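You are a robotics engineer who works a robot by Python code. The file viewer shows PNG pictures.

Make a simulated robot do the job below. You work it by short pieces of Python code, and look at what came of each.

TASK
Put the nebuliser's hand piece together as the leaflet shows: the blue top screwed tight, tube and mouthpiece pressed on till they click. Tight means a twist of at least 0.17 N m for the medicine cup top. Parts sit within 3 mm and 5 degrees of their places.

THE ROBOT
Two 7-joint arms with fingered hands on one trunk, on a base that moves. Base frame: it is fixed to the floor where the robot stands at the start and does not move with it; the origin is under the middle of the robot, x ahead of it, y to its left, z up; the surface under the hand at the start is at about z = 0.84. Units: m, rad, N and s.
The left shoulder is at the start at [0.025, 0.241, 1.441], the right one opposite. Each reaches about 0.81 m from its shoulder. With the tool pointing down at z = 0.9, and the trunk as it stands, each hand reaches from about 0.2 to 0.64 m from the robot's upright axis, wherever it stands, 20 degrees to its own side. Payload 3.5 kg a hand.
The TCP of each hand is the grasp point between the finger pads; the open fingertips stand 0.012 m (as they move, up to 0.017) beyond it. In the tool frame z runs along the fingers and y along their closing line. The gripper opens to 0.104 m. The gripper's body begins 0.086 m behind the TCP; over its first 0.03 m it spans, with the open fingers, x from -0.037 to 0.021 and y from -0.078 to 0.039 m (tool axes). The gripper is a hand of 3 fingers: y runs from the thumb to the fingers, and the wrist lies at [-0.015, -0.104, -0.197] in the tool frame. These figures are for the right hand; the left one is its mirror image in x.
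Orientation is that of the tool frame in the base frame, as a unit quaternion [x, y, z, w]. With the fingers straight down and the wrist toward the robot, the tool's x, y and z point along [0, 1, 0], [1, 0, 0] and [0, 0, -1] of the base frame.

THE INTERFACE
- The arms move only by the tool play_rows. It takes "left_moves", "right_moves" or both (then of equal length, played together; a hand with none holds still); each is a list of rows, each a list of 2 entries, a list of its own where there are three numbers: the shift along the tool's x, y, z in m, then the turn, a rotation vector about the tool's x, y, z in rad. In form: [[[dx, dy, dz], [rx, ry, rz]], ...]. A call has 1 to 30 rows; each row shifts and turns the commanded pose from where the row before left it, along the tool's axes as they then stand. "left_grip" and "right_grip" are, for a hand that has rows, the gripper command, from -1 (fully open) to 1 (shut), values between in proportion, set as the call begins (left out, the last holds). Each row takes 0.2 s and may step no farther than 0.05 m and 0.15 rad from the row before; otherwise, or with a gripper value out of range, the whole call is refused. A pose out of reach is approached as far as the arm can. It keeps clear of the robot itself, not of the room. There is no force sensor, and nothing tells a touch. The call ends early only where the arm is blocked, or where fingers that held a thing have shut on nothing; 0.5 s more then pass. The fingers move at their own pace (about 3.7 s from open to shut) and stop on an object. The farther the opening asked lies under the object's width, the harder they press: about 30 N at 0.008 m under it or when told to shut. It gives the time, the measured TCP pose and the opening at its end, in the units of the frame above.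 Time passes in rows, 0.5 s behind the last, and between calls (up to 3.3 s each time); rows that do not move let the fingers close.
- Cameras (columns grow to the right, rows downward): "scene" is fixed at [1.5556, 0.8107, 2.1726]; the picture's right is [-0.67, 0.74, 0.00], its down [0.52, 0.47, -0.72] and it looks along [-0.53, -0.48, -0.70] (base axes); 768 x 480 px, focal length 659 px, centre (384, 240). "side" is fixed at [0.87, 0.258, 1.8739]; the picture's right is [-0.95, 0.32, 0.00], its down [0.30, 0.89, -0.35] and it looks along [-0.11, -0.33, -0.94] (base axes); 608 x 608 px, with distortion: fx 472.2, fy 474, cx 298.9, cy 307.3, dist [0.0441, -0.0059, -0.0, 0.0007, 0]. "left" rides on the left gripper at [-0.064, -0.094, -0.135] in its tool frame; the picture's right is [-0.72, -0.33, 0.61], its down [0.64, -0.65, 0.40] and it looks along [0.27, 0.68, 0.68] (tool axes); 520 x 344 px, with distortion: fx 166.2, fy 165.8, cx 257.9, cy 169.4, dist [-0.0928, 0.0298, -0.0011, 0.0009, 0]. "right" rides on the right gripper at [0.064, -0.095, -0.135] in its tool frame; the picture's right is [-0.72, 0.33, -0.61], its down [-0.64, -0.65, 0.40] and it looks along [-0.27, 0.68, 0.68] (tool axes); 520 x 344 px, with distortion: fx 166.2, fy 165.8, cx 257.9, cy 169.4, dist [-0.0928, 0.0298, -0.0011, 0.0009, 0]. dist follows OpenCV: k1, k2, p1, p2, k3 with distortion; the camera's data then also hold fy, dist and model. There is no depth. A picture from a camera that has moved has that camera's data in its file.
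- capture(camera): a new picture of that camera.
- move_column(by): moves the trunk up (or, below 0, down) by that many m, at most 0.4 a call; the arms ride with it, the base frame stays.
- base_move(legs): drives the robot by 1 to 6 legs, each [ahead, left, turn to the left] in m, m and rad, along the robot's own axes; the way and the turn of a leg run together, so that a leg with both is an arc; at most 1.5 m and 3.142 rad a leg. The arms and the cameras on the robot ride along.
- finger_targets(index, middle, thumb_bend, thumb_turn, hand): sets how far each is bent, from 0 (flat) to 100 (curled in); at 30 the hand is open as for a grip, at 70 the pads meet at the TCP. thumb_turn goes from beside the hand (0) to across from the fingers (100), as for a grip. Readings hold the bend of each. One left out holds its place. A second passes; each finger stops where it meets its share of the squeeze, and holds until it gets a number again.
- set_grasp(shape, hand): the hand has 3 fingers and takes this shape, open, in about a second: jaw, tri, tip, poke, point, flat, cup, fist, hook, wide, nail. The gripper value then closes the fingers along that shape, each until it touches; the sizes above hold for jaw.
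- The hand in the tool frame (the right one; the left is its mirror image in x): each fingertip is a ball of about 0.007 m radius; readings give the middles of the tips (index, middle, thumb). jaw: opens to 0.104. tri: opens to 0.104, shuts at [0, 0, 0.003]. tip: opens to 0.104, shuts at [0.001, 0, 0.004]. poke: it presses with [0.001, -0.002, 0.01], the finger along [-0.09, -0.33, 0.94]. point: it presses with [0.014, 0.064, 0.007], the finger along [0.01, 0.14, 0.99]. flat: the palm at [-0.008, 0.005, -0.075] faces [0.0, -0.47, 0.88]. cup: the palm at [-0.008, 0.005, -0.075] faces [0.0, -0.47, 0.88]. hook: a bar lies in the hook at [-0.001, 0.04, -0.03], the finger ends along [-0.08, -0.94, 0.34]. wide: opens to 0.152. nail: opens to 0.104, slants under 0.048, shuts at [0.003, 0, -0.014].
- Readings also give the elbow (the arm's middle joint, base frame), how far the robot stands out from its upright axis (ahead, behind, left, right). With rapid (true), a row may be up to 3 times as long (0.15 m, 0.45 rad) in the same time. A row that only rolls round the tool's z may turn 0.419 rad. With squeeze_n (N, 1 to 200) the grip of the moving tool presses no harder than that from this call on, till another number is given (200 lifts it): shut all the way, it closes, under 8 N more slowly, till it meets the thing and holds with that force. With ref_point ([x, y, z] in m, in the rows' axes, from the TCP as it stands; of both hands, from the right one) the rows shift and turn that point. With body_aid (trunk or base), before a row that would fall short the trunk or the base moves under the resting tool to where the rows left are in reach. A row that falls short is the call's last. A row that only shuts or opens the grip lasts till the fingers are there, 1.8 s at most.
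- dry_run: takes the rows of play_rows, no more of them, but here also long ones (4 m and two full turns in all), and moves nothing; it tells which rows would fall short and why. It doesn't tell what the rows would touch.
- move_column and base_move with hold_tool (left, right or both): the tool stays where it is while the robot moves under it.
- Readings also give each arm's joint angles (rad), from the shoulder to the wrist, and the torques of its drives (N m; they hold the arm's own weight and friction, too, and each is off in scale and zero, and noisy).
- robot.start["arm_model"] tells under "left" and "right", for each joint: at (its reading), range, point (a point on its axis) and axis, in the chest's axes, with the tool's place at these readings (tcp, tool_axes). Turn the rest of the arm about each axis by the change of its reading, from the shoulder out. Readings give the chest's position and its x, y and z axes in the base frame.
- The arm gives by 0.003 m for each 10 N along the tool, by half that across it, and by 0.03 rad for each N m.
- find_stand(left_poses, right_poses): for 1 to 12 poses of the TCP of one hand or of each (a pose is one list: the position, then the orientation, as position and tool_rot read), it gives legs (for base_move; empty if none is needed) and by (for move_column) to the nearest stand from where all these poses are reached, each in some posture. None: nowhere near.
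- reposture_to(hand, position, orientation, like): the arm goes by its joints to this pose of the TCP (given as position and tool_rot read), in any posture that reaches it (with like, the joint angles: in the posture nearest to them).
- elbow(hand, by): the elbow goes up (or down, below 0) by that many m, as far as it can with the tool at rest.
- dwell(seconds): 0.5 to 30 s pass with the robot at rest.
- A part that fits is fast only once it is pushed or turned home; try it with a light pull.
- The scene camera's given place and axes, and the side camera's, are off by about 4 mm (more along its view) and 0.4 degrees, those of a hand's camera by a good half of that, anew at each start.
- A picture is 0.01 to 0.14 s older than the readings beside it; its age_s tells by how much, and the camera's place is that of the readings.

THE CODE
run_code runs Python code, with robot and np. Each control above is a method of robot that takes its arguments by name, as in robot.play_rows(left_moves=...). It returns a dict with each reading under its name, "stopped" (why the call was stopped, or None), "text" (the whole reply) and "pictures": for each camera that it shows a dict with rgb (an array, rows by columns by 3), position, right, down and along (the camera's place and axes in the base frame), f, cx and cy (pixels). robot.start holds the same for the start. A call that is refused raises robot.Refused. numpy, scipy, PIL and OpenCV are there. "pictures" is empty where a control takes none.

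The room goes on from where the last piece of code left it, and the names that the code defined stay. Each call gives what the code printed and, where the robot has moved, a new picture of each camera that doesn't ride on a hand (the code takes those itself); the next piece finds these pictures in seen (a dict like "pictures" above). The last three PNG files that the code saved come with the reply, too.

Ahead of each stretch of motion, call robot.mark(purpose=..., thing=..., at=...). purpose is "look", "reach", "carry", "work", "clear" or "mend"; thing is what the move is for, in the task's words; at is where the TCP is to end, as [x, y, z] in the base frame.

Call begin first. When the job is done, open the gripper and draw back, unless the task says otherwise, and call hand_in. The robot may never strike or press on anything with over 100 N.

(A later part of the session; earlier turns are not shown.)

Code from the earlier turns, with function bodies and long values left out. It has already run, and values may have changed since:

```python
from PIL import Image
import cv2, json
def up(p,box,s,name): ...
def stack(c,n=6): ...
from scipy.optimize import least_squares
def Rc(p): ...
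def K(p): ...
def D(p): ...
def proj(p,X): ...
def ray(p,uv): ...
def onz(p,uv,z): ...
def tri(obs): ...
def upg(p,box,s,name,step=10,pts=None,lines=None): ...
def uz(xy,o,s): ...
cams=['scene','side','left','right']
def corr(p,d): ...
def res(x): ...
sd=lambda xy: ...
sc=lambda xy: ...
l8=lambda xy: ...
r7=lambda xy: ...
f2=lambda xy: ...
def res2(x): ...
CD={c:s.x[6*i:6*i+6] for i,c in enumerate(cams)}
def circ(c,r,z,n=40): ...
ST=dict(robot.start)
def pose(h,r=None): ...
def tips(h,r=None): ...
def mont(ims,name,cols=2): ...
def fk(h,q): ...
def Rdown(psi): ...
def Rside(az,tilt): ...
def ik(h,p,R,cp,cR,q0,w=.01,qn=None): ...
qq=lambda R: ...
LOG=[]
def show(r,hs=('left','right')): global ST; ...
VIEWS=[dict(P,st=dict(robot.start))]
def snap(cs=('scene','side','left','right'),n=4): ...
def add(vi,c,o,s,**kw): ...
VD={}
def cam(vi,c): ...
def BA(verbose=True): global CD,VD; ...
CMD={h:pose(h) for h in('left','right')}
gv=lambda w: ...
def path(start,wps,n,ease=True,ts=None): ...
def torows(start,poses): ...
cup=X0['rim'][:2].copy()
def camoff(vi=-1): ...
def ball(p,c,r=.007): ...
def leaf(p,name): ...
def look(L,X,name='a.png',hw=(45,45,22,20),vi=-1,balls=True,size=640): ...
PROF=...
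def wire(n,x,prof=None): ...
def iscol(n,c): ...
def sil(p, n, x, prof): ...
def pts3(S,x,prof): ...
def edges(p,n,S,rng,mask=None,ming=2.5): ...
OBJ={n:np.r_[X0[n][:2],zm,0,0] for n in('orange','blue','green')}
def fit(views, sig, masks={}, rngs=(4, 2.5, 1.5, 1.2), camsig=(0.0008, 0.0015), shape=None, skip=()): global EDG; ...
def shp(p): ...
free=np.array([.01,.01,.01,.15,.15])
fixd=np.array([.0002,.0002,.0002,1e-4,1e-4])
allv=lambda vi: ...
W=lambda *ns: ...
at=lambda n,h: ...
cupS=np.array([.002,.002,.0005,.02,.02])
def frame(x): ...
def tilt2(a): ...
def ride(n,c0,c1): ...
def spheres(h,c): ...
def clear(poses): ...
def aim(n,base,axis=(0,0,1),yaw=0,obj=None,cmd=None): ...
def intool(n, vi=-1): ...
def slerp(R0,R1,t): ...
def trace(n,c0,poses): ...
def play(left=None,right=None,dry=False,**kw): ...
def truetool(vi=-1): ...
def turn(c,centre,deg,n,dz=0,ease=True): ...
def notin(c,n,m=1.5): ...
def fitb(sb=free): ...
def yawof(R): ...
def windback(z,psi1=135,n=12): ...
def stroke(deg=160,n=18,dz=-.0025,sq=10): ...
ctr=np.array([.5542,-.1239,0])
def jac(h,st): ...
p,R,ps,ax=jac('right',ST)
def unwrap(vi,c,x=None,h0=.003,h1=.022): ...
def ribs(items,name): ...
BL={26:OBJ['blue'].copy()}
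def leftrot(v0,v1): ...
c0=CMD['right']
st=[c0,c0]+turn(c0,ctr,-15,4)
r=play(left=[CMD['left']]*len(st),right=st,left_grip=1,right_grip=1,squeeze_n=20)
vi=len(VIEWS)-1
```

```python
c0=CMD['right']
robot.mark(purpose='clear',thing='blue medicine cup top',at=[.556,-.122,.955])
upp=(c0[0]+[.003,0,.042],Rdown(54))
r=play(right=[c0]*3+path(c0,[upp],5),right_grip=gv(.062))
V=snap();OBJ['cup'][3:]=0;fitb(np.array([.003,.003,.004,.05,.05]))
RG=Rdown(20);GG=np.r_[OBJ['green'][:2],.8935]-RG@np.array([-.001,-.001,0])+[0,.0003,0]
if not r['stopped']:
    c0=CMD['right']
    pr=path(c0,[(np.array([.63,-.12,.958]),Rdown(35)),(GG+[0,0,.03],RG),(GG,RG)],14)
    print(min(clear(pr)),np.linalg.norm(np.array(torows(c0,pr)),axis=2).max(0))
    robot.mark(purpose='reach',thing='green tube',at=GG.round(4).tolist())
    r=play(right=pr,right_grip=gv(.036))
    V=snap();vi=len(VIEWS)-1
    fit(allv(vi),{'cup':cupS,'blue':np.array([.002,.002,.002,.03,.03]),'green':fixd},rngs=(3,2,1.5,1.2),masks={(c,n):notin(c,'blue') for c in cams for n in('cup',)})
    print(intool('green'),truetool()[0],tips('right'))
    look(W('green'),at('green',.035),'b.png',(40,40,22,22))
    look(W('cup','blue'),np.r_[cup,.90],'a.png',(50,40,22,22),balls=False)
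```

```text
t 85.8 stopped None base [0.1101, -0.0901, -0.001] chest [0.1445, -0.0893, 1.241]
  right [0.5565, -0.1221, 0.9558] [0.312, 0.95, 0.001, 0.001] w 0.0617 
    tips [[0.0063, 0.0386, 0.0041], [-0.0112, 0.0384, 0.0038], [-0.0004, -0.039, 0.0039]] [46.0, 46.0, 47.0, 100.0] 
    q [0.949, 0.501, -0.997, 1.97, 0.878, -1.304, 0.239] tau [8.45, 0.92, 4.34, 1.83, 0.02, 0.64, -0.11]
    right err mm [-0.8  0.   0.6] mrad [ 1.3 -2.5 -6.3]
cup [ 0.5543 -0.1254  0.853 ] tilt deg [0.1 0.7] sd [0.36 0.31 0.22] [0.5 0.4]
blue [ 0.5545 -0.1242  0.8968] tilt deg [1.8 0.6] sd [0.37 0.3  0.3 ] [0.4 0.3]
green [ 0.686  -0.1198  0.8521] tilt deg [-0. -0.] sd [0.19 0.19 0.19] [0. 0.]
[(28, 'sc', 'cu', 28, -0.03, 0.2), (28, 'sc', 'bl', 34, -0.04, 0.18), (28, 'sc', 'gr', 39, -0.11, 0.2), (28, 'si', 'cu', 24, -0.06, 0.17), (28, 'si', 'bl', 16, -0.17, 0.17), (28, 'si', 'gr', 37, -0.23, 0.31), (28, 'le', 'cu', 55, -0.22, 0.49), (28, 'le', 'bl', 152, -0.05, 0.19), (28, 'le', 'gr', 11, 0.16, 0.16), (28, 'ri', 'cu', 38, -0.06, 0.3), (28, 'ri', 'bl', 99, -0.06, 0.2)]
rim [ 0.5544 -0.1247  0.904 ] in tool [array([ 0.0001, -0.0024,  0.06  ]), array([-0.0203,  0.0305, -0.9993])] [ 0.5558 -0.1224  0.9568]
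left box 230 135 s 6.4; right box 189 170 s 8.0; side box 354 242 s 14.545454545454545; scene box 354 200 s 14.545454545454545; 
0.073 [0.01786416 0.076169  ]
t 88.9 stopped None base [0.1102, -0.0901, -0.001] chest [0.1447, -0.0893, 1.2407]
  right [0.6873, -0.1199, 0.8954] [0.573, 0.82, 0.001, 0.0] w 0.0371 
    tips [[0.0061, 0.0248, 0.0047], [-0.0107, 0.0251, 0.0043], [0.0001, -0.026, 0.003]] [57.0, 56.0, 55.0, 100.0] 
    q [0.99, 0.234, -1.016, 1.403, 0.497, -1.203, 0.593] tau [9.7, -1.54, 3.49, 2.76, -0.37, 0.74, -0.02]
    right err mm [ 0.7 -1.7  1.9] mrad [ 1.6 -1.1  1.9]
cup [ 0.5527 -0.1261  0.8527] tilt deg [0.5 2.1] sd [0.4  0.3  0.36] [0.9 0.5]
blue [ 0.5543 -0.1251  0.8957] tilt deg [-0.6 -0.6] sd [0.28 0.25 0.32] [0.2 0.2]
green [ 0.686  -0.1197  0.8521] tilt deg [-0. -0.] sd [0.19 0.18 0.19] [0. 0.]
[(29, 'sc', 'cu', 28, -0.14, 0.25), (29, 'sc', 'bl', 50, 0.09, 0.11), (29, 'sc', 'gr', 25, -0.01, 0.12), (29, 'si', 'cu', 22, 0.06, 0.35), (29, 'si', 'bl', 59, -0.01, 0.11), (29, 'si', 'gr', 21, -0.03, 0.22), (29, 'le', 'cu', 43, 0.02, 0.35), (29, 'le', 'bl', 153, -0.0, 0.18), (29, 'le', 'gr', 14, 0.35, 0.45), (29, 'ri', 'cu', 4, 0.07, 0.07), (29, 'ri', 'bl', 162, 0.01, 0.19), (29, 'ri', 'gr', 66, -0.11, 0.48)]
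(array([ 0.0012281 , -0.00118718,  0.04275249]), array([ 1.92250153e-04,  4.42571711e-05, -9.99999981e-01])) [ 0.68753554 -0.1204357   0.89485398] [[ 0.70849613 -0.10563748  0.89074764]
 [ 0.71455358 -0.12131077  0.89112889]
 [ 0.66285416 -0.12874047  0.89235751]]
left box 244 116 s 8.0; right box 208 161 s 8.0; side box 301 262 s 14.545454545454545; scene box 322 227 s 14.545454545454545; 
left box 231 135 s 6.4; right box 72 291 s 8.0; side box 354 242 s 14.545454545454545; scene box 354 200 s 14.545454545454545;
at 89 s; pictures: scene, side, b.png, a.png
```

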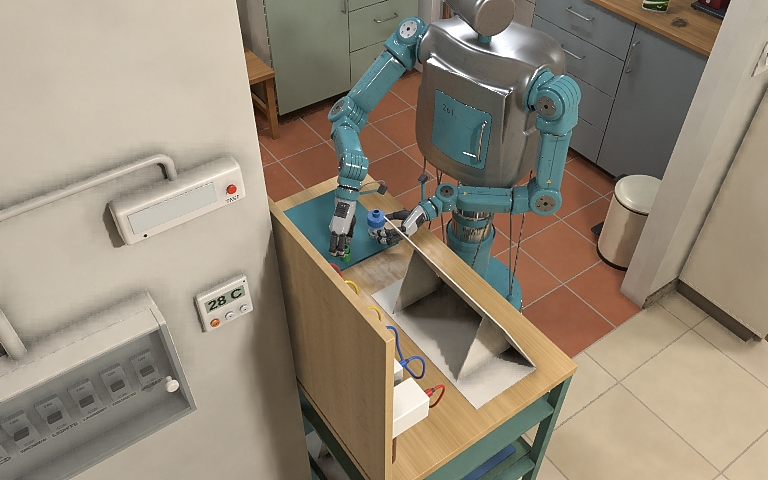

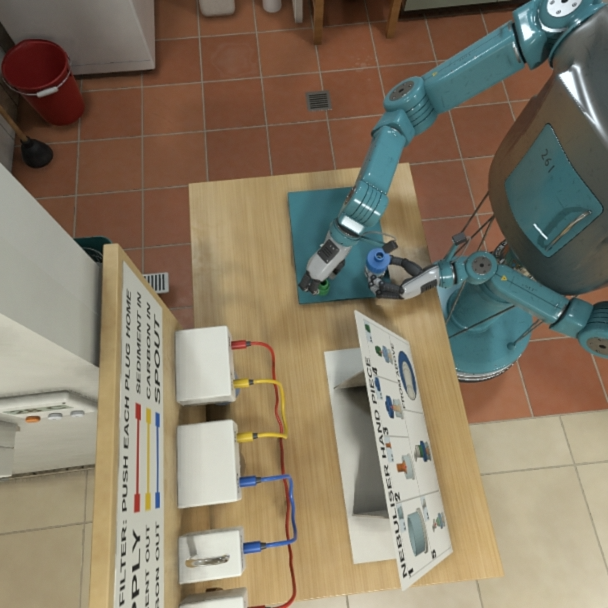

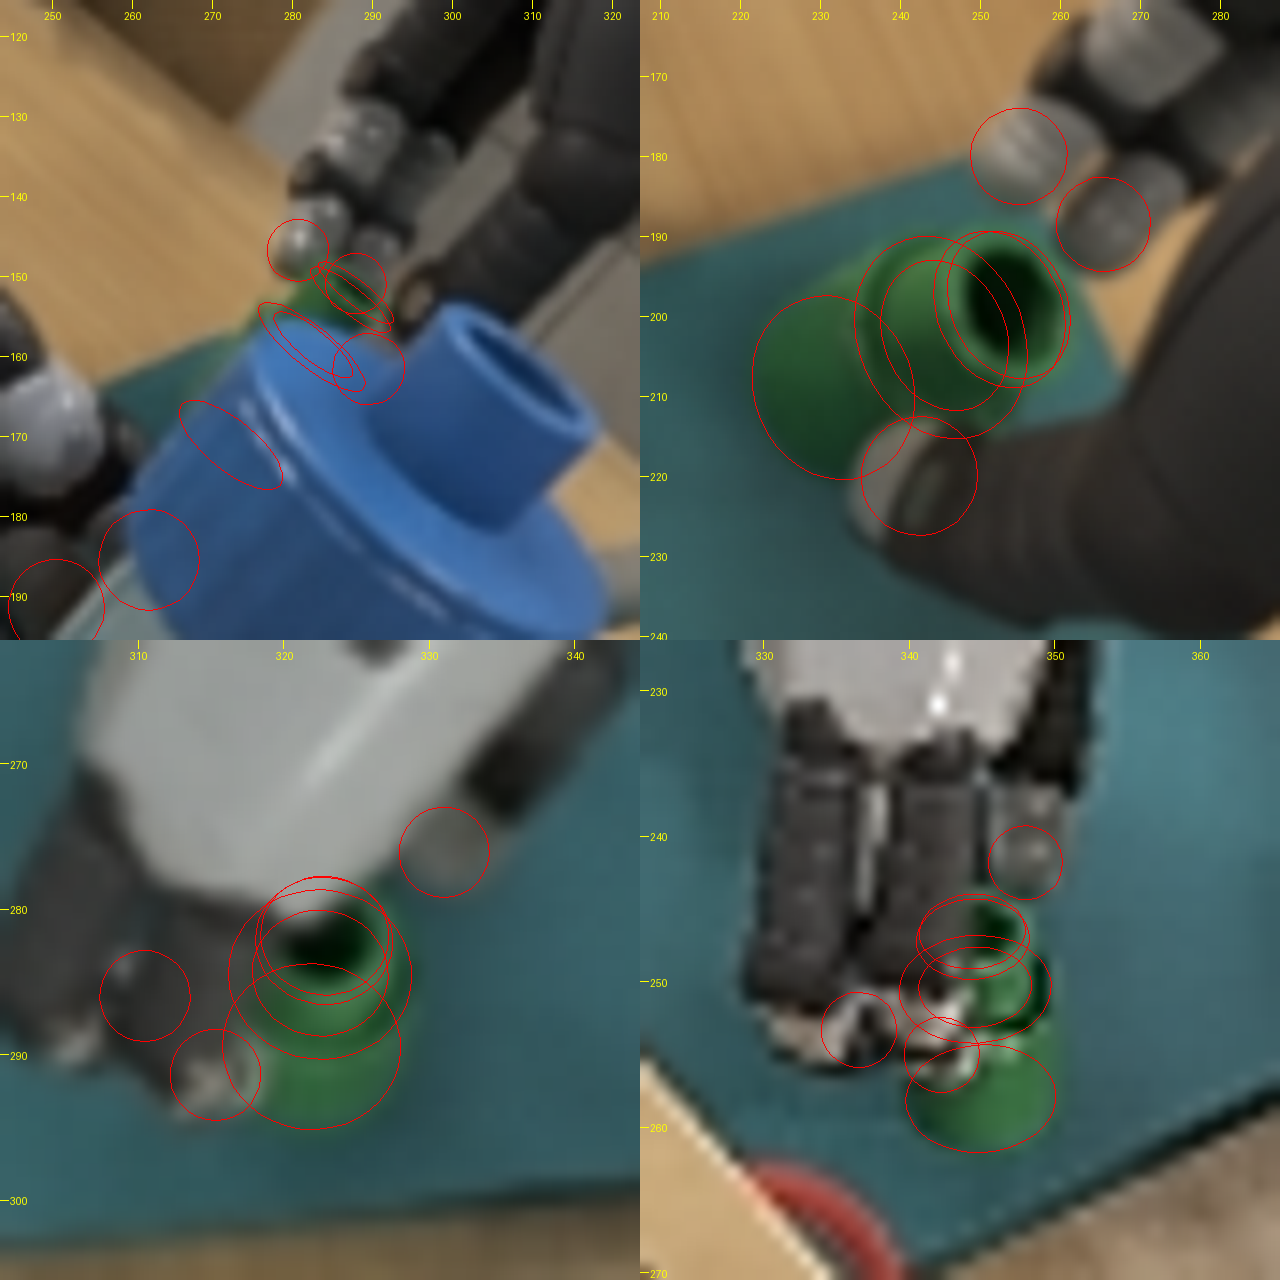

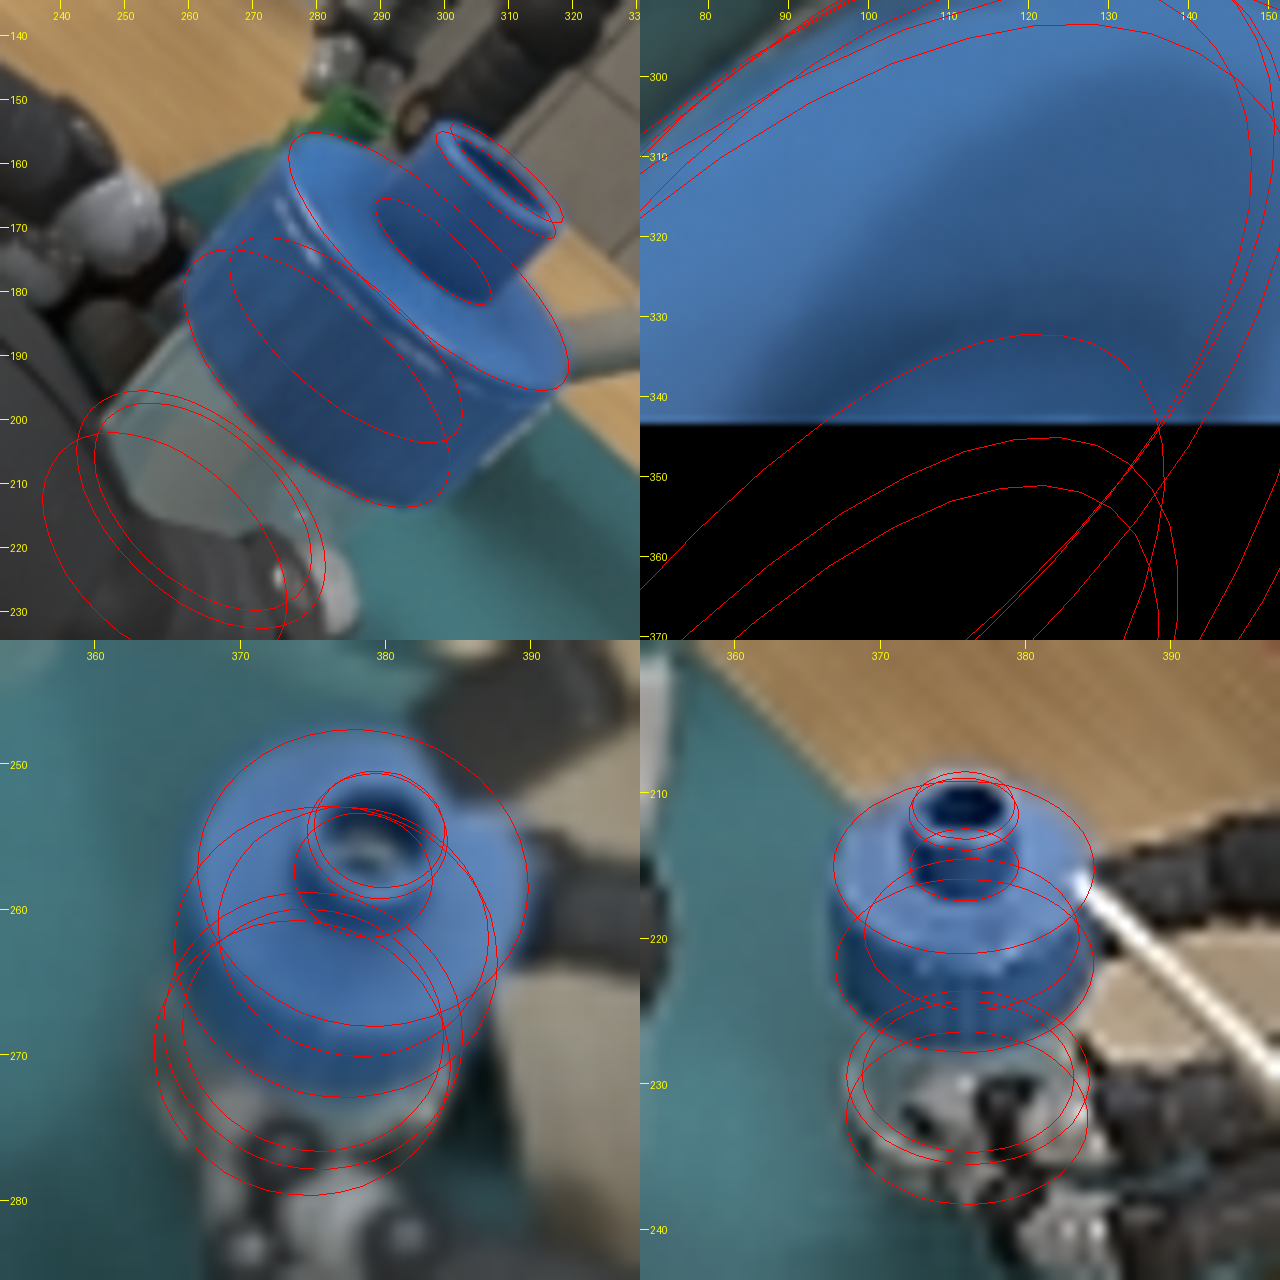

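```python
c0=CMD['right'];G2=(c0[0]+RG@np.array([.0018,0,.002]),RG)
r=play(right=[G2]*5,right_grip=1,squeeze_n=8)
V=snap();vi=len(VIEWS)-1
blS=np.array([.001,.001,.0005,.015,.015])
fit(allv(vi),{'blue':blS*.3,'green':free},rngs=(3,2,1.5,1.2))
b,a=intool('green');print((b+.037*a).round(4),a.round(3),truetool()[0],tips('right'))
look(W('green'),at('green',.035),'b.png',(40,40,22,22))
```

```text
t 90.4 stopped None base [0.1102, -0.0901, -0.001] chest [0.1446, -0.0893, 1.2407]
  right [0.6855, -0.1179, 0.894] [0.573, 0.82, 0.001, 0.0] w 0.0174 
    tips [[0.0057, 0.0146, 0.0038], [-0.0116, 0.0142, 0.004], [0.0006, -0.0173, 0.0032]] [65.0, 65.0, 62.0, 100.0] 
    q [0.984, 0.232, -1.018, 1.405, 0.49, -1.201, 0.599] tau [9.6, -0.5, 3.58, 2.76, -0.19, 0.46, -0.07]
    right err mm [-0.4 -1.4  2.5] mrad [ 1.6 -1.1  1.9]
blue [ 0.5545 -0.1249  0.8957] tilt deg [-0.3 -0.1] sd [0.25 0.25 0.14] [0.2 0.2]
green [ 0.6835 -0.1201  0.8515] tilt deg [-0.8  2.8] sd [0.38 0.36 0.38] [0.7 0.5]
[(30, 'sc', 'bl', 50, 0.03, 0.11), (30, 'sc', 'gr', 26, 0.04, 0.15), (30, 'si', 'bl', 59, 0.03, 0.15), (30, 'si', 'gr', 19, 0.14, 0.18), (30, 'le', 'bl', 148, -0.01, 0.19), (30, 'le', 'gr', 10, 0.04, 0.27), (30, 'ri', 'bl', 156, 0.0, 0.2), (30, 'ri', 'gr', 61, -0.04, 0.24)]
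[ 0.0016 -0.0028  0.0043] [ 0.052  0.006 -0.999] [ 0.68612881 -0.11885144  0.89275939] [[ 0.69725448 -0.10752152  0.89023046]
 [ 0.70282719 -0.12390402  0.89001   ]
 [ 0.66905207 -0.1232794   0.89077234]]
left box 243 117 s 8.0; right box 208 162 s 8.0; side box 302 262 s 14.545454545454545; scene box 324 227 s 14.545454545454545;
at 90 s; pictures: scene, side, b.png
```

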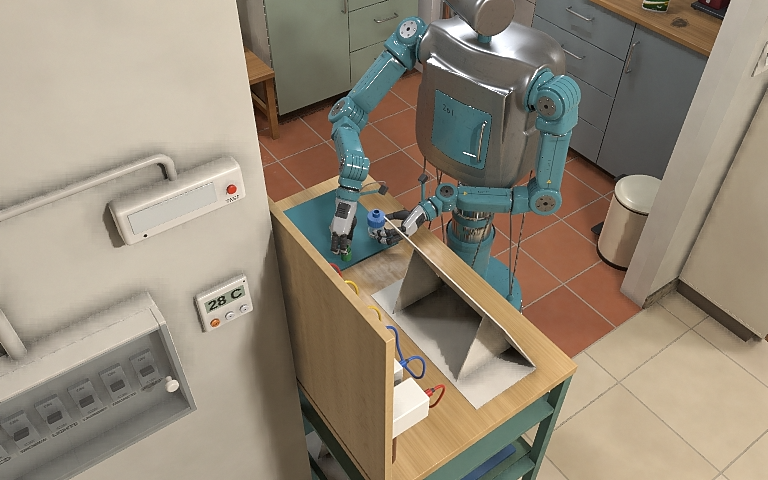

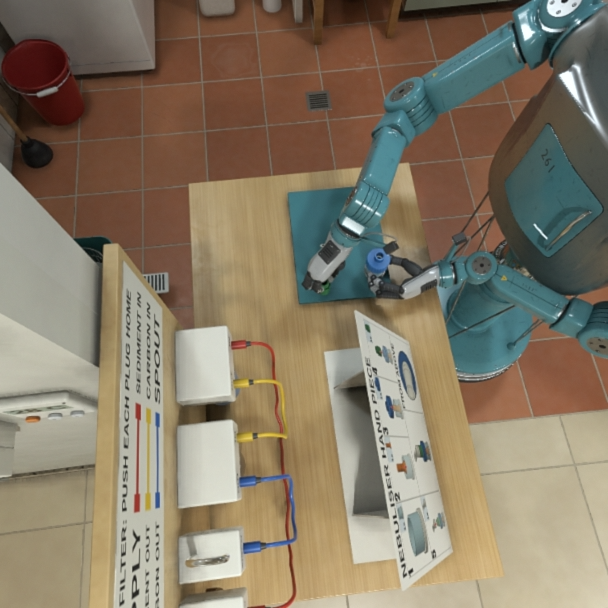

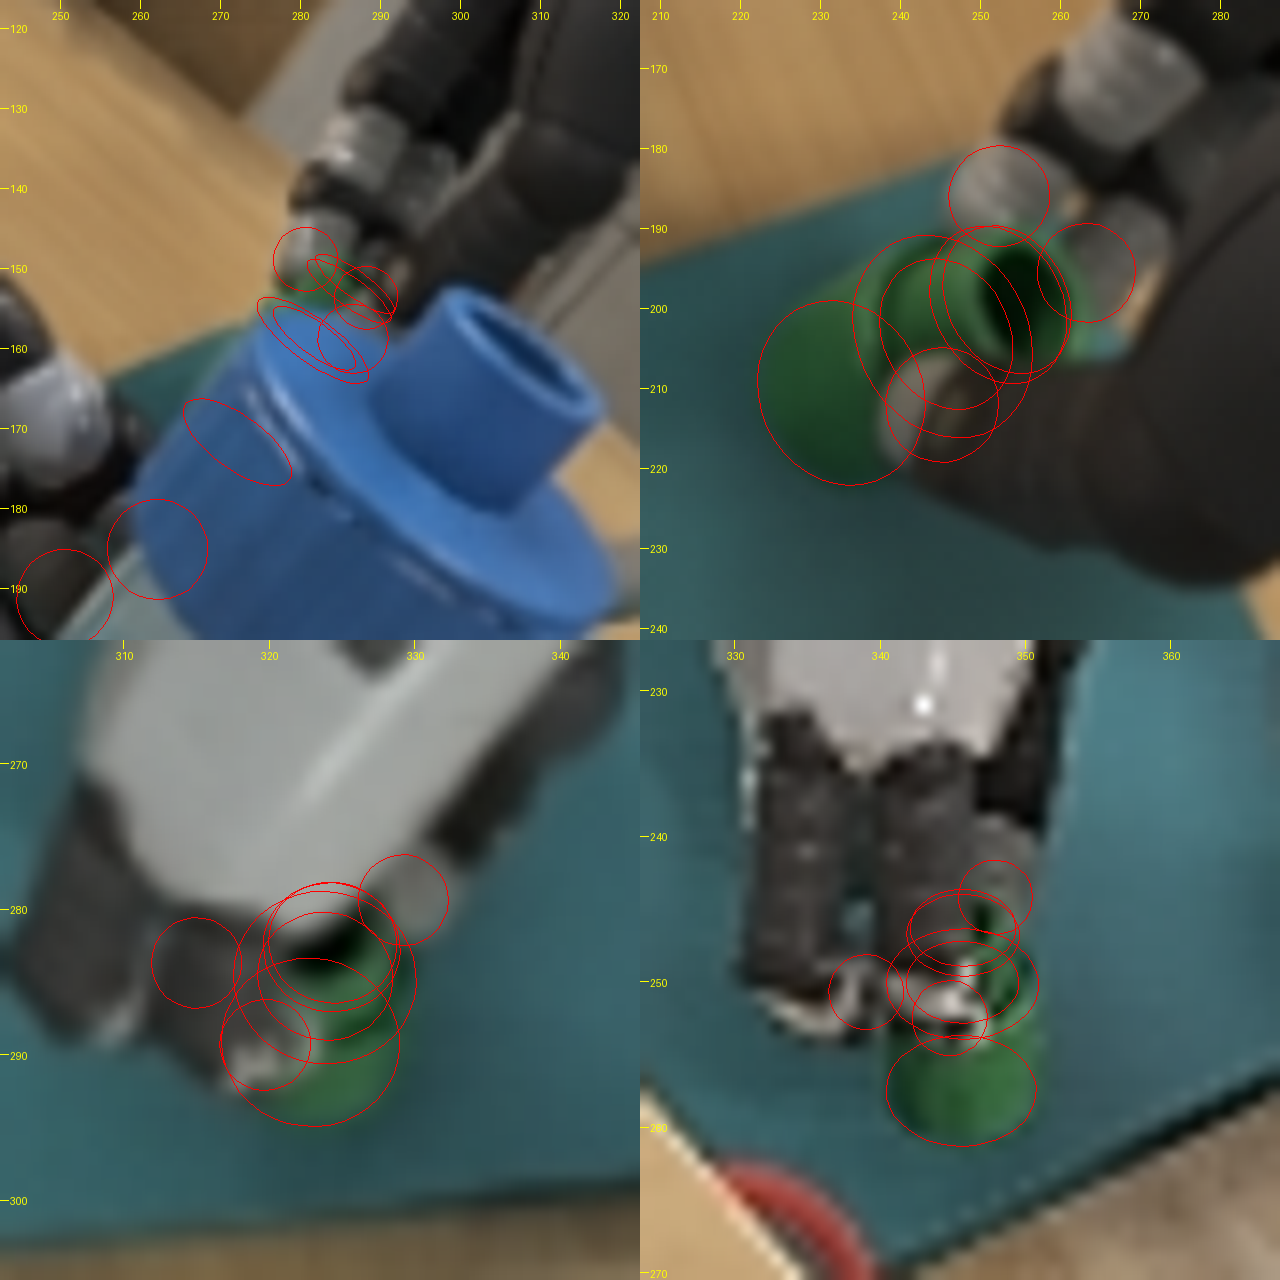

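```python
SUB={'green':['greenhole'],'blue':['bluehole']}
PROF['greenhole']=[(.0074,.0449),(.0074,.045)];PROF['bluehole']=[(.0074,.0411),(.0074,.0412)]
def fit(views,sig,masks={},rngs=(4,2.5,1.5,1.2),camsig=(.0008,.0015),shape=None,skip=()):
    ns=list(sig);x0=np.concatenate([OBJ[n] for n in ns]+[np.zeros(6) for v in views])
    sg=np.concatenate([sig[n] for n in ns]+[np.repeat(camsig,3)*(1 if v[1] in('left','right') else .4) for v in views])
    k0=5*len(ns);k1=k0+6*len(views)
    if shape: x0=np.r_[x0,shape[0]];sg=np.r_[sg,shape[1]]
    x=x0.copy()
    cm=lambda x,j:corr(VIEWS[views[j][0]][views[j][1]],CD[views[j][1]]+x[k0+6*j:k0+6*j+6])
    pf=lambda x:{**PROF,**(shape[2](x[k1:]) if shape else {})}
    for rng in rngs:
        E=[]
        for j,v in enumerate(views):
            p=cm(x,j)
            for i,n0 in enumerate(ns):
              for n in [n0]+SUB.get(n0,[]):
                if n in skip or (v[1],n) in skip or (v[0],v[1],n) in skip or (v[1],n0) in skip:continue
                xc=Rc(p)@(x[5*i:5*i+3]-p['position'])
                if xc[2]<.55*np.hypot(*xc[:2]):continue
                if n!=n0:
                    d=p['position']-x[5*i:5*i+3]-[0,0,PROF[n][0][1]]
                    if d[2]/np.linalg.norm(d)<.4:continue
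                S=sil(p,n,x[5*i:5*i+5],pf(x)[n]);S,T=edges(p,n,S,rng*(1 if v[1] in('left','right') else .7),masks.get((v[1],n0)))
                if len(S):E.append((j,i,n,S,T))
        def f(y,parts=False):
            x_=x0+y*sg;cs=[cm(x_,j) for j in range(len(views))];PF=pf(x_)
            es=[((proj(cs[j],pts3(S,x_[5*i:5*i+5],PF[n]))-T)*S[:,7:9]).sum(1) for j,i,n,S,T in E]
            if parts:return es
            e=np.concatenate(es);c=rng/3.5
            return np.r_[y,np.sign(e)*np.sqrt(c*c*np.log1p((e/c)**2))/.5]
        s=least_squares(f,(x-x0)/sg,max_nfev=12);x=x0+s.x*sg
    cov=np.linalg.inv(s.jac.T@s.jac)*np.outer(sg,sg);sd_=np.sqrt(np.diag(cov))
    for i,n in enumerate(ns):
        OBJ[n]=x[5*i:5*i+5].copy();print(n,OBJ[n][:3].round(4),'tilt deg',np.degrees(OBJ[n][3:]).round(1),'sd',(sd_[5*i:5*i+3]*1000).round(2),np.degrees(sd_[5*i+3:5*i+5]).round(1))
    for j,v in enumerate(views):VD[v]=x[k0+6*j:k0+6*j+6].copy()
    print([(views[j][0],views[j][1][:2],n[:2]+n[-1],len(e),round(float(np.median(e)),2),round(float(np.median(abs(e))),2)) for (j,i,n,S,T),e in zip(E,f(s.x,True))])
    if shape:PROF.update(shape[2](x[k1:]));print('shape',(x[k1:]*1000).round(2),(sd_[k1:]*1000).round(2))
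_iscol=iscol
def iscol(n,c):
    if n.endswith('hole'):return max(c)<48 and c[0]<22
    return _iscol(n,c)
OBJ['green']=np.array([.686,-.1197,.8521,0,0])
def shg(p): return {'green':[(p[0],0),(p[0],p[1]),(p[2],p[1]+.0005),(p[2],p[3]-.001),(p[2]-.0005,p[3])],'greenhole':[(p[4],p[3]-.0001),(p[4],p[3])]}
fit([(3,'left'),(3,'right'),(2,'right'),(16,'left'),(16,'right'),(29,'right'),(20,'right'),(21,'right')],{'green':fixd*2},rngs=(2,1.5,1.2),shape=(np.array([.0143,.0297,.0106,.045,.0074]),np.full(5,.001),shg))
print([x.round(4) for x in intool('green',29)])
OBJ['green']=np.array([.6845,-.1200,.8521,0,0])
fit(allv(30),{'blue':blS*.3,'green':free},rngs=(2,1.5,1.2))
b,a=intool('green');print((b+.037*a).round(4),a.round(3))
look(W('green')+wire('greenhole',OBJ['green']),at('green',.035),'b.png',(40,40,22,22),balls=False,size=500)
```

```text
green [ 0.6863 -0.1196  0.8524] tilt deg [-0.  0.] sd [0.31 0.27 0.31] [0. 0.]
[(3, 'le', 'grn', 60, -0.02, 0.13), (3, 'ri', 'grn', 59, 0.11, 0.18), (2, 'ri', 'grn', 80, -0.02, 0.22), (16, 'le', 'grn', 54, -0.03, 0.14), (16, 'ri', 'grn', 76, 0.04, 0.09), (29, 'ri', 'grn', 65, -0.2, 0.42), (29, 'ri', 'gre', 26, -0.21, 0.33), (20, 'ri', 'grn', 69, 0.15, 0.2), (20, 'ri', 'gre', 3, -0.95, 0.95), (21, 'ri', 'grn', 74, -0.03, 0.26), (21, 'ri', 'gre', 20, 0.61, 0.64)]
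shape [14.37 29.53 10.51 43.57  6.93] [0.07 0.29 0.11 0.2  0.17]
[array([ 0.0014, -0.0011,  0.0421]), array([-3.e-04,  1.e-03, -1.e+00])]
blue [ 0.5545 -0.1248  0.8957] tilt deg [-0.1  0.1] sd [0.25 0.25 0.15] [0.2 0.2]
green [ 0.6842 -0.1195  0.8533] tilt deg [-0.5  1. ] sd [0.4  0.36 0.49] [0.7 0.5]
[(30, 'sc', 'ble', 49, 0.03, 0.13), (30, 'sc', 'ble', 2, -0.09, 0.1), (30, 'sc', 'grn', 26, -0.03, 0.19), (30, 'si', 'ble', 59, 0.03, 0.16), (30, 'si', 'grn', 18, 0.08, 0.19), (30, 'si', 'gre', 7, 0.31, 0.31), (30, 'le', 'ble', 151, -0.01, 0.17), (30, 'le', 'grn', 11, -0.05, 0.41), (30, 'ri', 'ble', 101, -0.03, 0.27), (30, 'ri', 'grn', 59, -0.02, 0.35), (30, 'ri', 'gre', 8, 0.64, 0.79)]
[ 0.0008 -0.0031  0.0039] [ 0.022  0.    -1.   ]
left box 244 116 s 6.25; right box 209 162 s 6.25; side box 302 261 s 11.363636363636363; scene box 323 226 s 11.363636363636363;
at 90 s; pictures: b.png
```

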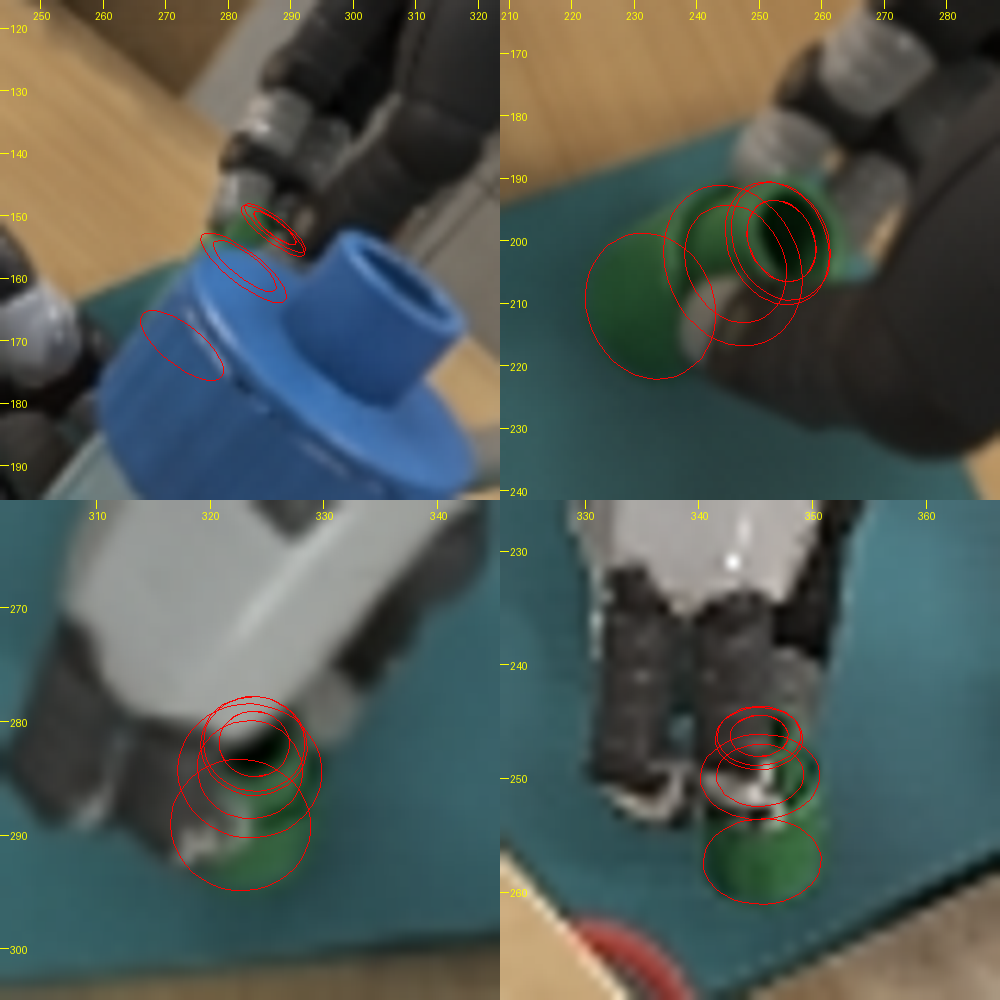

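```python
PROF.update(shg([.0143,.0297,.0106,.0452,.0073]))
def iscol(n,c):
    if n.endswith('hole'):return max(c)<42 and c[0]<20
    if n=='green' and c[0]<19:return False
    return _iscol(n,c)
OBJ['green']=np.array([.6843,-.1198,.8526,0,0])
c0=CMD['right'];sp=at('blue',.041)
T=aim('green',np.r_[sp[:2],.943],yaw=80)
pr=path(c0,[(c0[0]+[-.008,0,.055],slerp(c0[1],T[1],.22)),(np.array([.605,-.123,T[0][2]+.007]),slerp(c0[1],T[1],.72)),T],17,ts=np.array([0,.27,.72,1]))
print(trace('green',c0,pr),min(clear(pr)),np.linalg.norm(np.array(torows(c0,pr)),axis=2).max(0))
d=play(right=pr,dry=True)
if 'every row' in d['text']:
    robot.mark(purpose='carry',thing='green tube',at=[float(T[0][0]),float(T[0][1]),.962])
    r=play(right=pr);ride('green',c0,CMD['right'])
    V=snap();vi=len(VIEWS)-1
    fit(allv(vi),{'blue':blS*.5,'green':free},rngs=(4,2.5,1.5,1.2),masks={(c,'blue'):notin(c,'green',2.5) for c in cams})
    b,a=intool('green');print((b+.037*a).round(4),a.round(3),'spigot',at('blue',.041))
    look(W('green','blue'),at('green',0),'b.png',(50,40,22,22),balls=False)
```

```text
[[0.699, -0.119, 0.859], [0.698, -0.119, 0.868], [0.697, -0.118, 0.88], [0.695, -0.117, 0.892], [0.692, -0.116, 0.903], [0.688, -0.115, 0.913], [0.68, -0.115, 0.923], [0.667, -0.115, 0.932], [0.652, -0.115, 0.941], [0.636, -0.115, 0.947], [0.62, -0.114, 0.95], [0.607, -0.114, 0.95], [0.594, -0.113, 0.95], [0.582, -0.112, 0.948], [0.571, -0.111, 0.947], [0.563, -0.111, 0.945], [0.557, -0.111, 0.943]] 0.078 [0.01688406 0.127427  ]
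right_moves max step [0.017 0.127]
every row is in reach
right fingertips at the last pose, as now bent (base frame): [[0.543, -0.111, 0.978], [0.559, -0.108, 0.978], [0.554, -0.14, 0.979]]
t 94.3 stopped None base [0.1102, -0.0901, -0.001] chest [0.1458, -0.0873, 1.2401]
  right [0.5499, -0.124, 0.9837] [-0.086, 0.996, -0.001, -0.001] w 0.0163 
    tips [[0.0057, 0.0146, 0.0038], [-0.011, 0.0131, 0.0045], [0.0006, -0.0173, 0.0032]] [65.0, 66.0, 63.0, 100.0] 
    q [1.11, 0.428, -0.967, 1.655, 1.497, -1.433, -0.717] tau [9.15, 1.56, 4.35, 1.93, 0.49, 0.39, -0.01]
    right err mm [-1.6 -1.4  1.8] mrad [-2.2  1.8 -2.3]
blue [ 0.5547 -0.1248  0.8956] tilt deg [0.1 0.9] sd [0.35 0.34 0.23] [0.3 0.2]
green [ 0.5495 -0.1263  0.9422] tilt deg [1.9 0.5] sd [0.38 0.37 0.26] [0.4 0.3]
[(31, 'sc', 'ble', 37, 0.05, 0.14), (31, 'sc', 'grn', 23, 0.11, 0.11), (31, 'sc', 'gre', 12, -0.08, 0.17), (31, 'si', 'ble', 43, 0.03, 0.13), (31, 'si', 'grn', 18, -0.09, 0.27), (31, 'si', 'gre', 18, -0.08, 0.16), (31, 'le', 'ble', 146, -0.01, 0.19), (31, 'le', 'grn', 140, -0.02, 0.47), (31, 'ri', 'ble', 69, -0.13, 0.25), (31, 'ri', 'grn', 66, -0.03, 0.33)]
[-0.001  -0.0023  0.0057] [-0.034  0.003 -0.999] spigot [ 0.5547842  -0.12413411  0.9365945 ]
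left box 266 109 s 6.4; right box 192 170 s 8.0; side box 360 231 s 14.545454545454545; scene box 355 186 s 14.545454545454545;
at 94 s; pictures: scene, side, b.png
```

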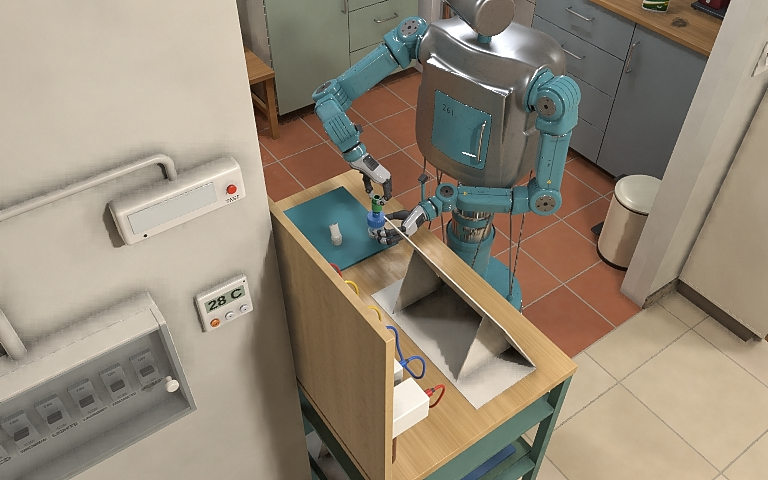

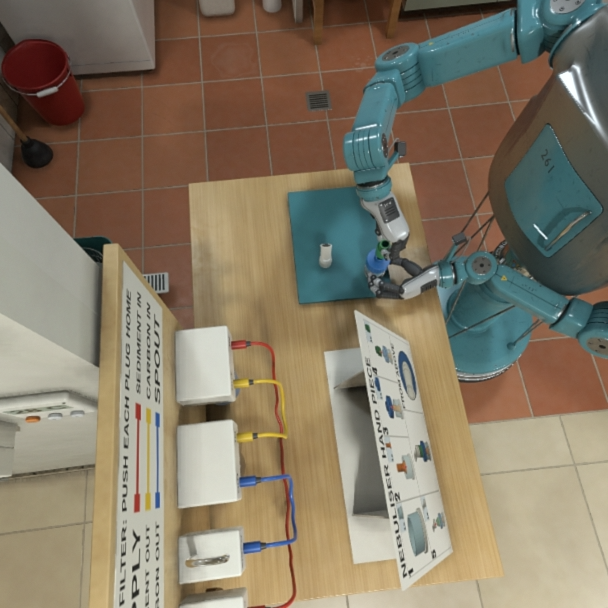

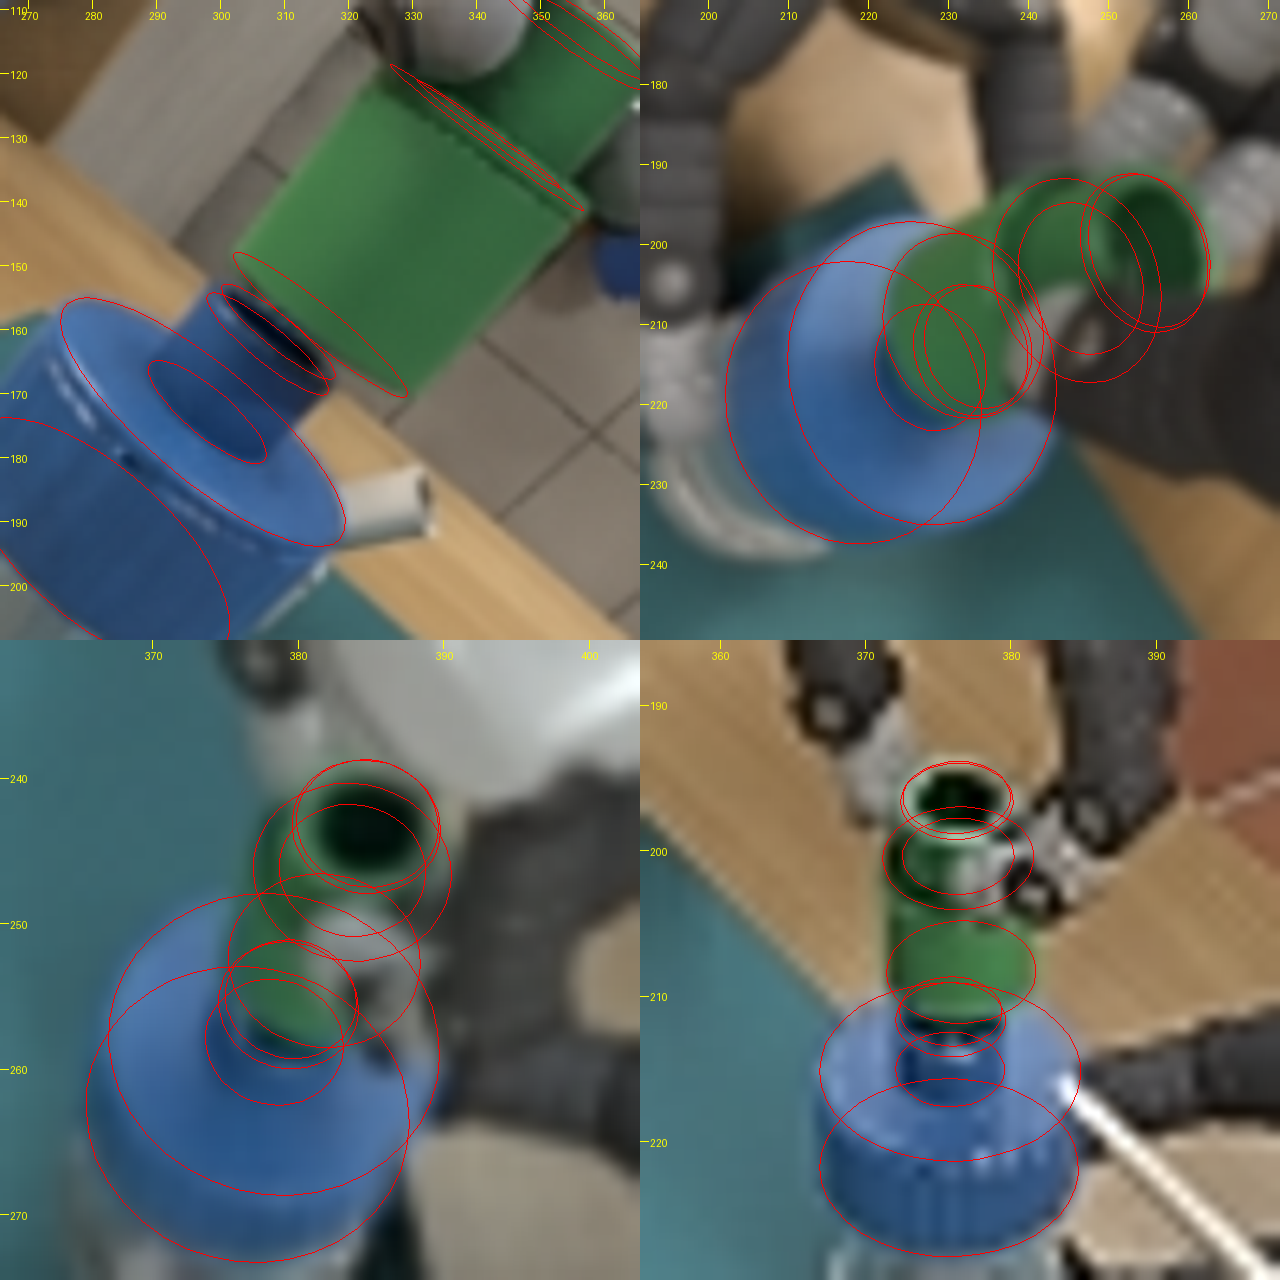

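```python
def iscol(n,c):
    if n.endswith('hole'):return max(c)<62 and c[0]<30
    if n=='green' and c[0]<30:return False
    return _iscol(n,c)
mk=lambda top,*below:{(c,n):notin(c,top,2.5) for c in cams for n in below}
fit(allv(vi),{'blue':blS*.5,'green':free},rngs=(2.5,2,1.5,1.2),masks=mk('green','blue'),shape=(np.array([.0143,.0297,.0106,.0452,.0073]),np.full(5,.0005),shg))
b,a=intool('green');print((b+.037*a).round(4),a.round(3),'spigot',at('blue',.041))
look(W('green','blue')+wire('greenhole',OBJ['green']),at('green',.015),'a.png',(55,35,20,20),balls=False)
c0=CMD['right'];sp=np.array([.5546,-.1245])
T=aim('green',np.r_[sp,.9385])
r=play(right=path(c0,[T],3));ride('green',c0,CMD['right'])
V=snap();vi=len(VIEWS)-1
fit(allv(vi),{'blue':blS*.5,'green':free},rngs=(3,2,1.5,1.2),masks=mk('green','blue'))
b,a=intool('green');print((b+.037*a).round(4),a.round(3),'spigot',at('blue',.041))
look(W('green','blue')+wire('greenhole',OBJ['green']),at('green',.005),'b.png',(50,35,20,20),balls=False)
```

```text
blue [ 0.5547 -0.1248  0.8957] tilt deg [0.3 1.2] sd [0.35 0.34 0.23] [0.3 0.2]
green [ 0.5498 -0.1263  0.9429] tilt deg [1.4 1. ] sd [0.38 0.36 0.26] [0.3 0.3]
[(31, 'sc', 'ble', 38, 0.09, 0.15), (31, 'sc', 'grn', 21, 0.21, 0.22), (31, 'sc', 'gre', 13, -0.02, 0.14), (31, 'si', 'ble', 45, 0.03, 0.15), (31, 'si', 'grn', 17, 0.02, 0.22), (31, 'si', 'gre', 19, 0.12, 0.12), (31, 'le', 'ble', 140, -0.01, 0.14), (31, 'le', 'grn', 140, -0.02, 0.22), (31, 'ri', 'ble', 69, -0.09, 0.15), (31, 'ri', 'grn', 59, -0.0, 0.28), (31, 'ri', 'gre', 28, -0.13, 0.21)]
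shape [14.87 29.93 10.76 44.52  7.72] [0.07 0.21 0.15 0.15 0.14]
[-0.0008 -0.0023  0.0035] [-0.027  0.013 -1.   ] spigot [ 0.55490571 -0.1239917   0.93665342]
left box 274 89 s 5.818181818181818; right box 205 172 s 9.142857142857142; side box 363 229 s 16.0; scene box 357 184 s 16.0; 
t 95.3 stopped None base [0.1102, -0.0901, -0.001] chest [0.1457, -0.0874, 1.2401]
  right [0.5548, -0.1221, 0.9775] [-0.087, 0.996, 0.007, 0.015] w 0.0163 
    tips [[0.0057, 0.0146, 0.0038], [-0.011, 0.0131, 0.0045], [0.0006, -0.0173, 0.0032]] [65.0, 66.0, 63.0, 100.0] 
    q [1.093, 0.431, -0.967, 1.66, 1.475, -1.401, -0.744] tau [9.07, 1.61, 4.3, 1.81, 0.51, 0.57, -0.09]
    right err mm [-0.6 -0.7 -0. ] mrad [-0.1 -4.2 -0.3]
blue [ 0.5548 -0.1251  0.8957] tilt deg [0.4 1.2] sd [0.35 0.34 0.23] [0.3 0.2]
green [ 0.5554 -0.1243  0.9366] tilt deg [-0.3  0.6] sd [0.37 0.35 0.25] [0.3 0.2]
[(32, 'sc', 'ble', 34, 0.05, 0.1), (32, 'sc', 'grn', 24, 0.08, 0.1), (32, 'sc', 'gre', 13, 0.23, 0.24), (32, 'si', 'ble', 39, -0.08, 0.23), (32, 'si', 'grn', 22, 0.05, 0.15), (32, 'si', 'gre', 19, 0.03, 0.13), (32, 'le', 'ble', 134, 0.0, 0.13), (32, 'le', 'grn', 126, -0.02, 0.13), (32, 'ri', 'ble', 72, -0.13, 0.21), (32, 'ri', 'grn', 60, -0.02, 0.28), (32, 'ri', 'gre', 33, 0.1, 0.3)]
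[-0.0005 -0.0021  0.0033] [-0.027  0.021 -0.999] spigot [ 0.55512252 -0.12428059  0.93666425]
left box 262 106 s 6.4; right box 200 174 s 9.142857142857142; side box 360 234 s 16.0; scene box 356 190 s 16.0;
at 95 s; pictures: scene, side, a.png, b.png
```

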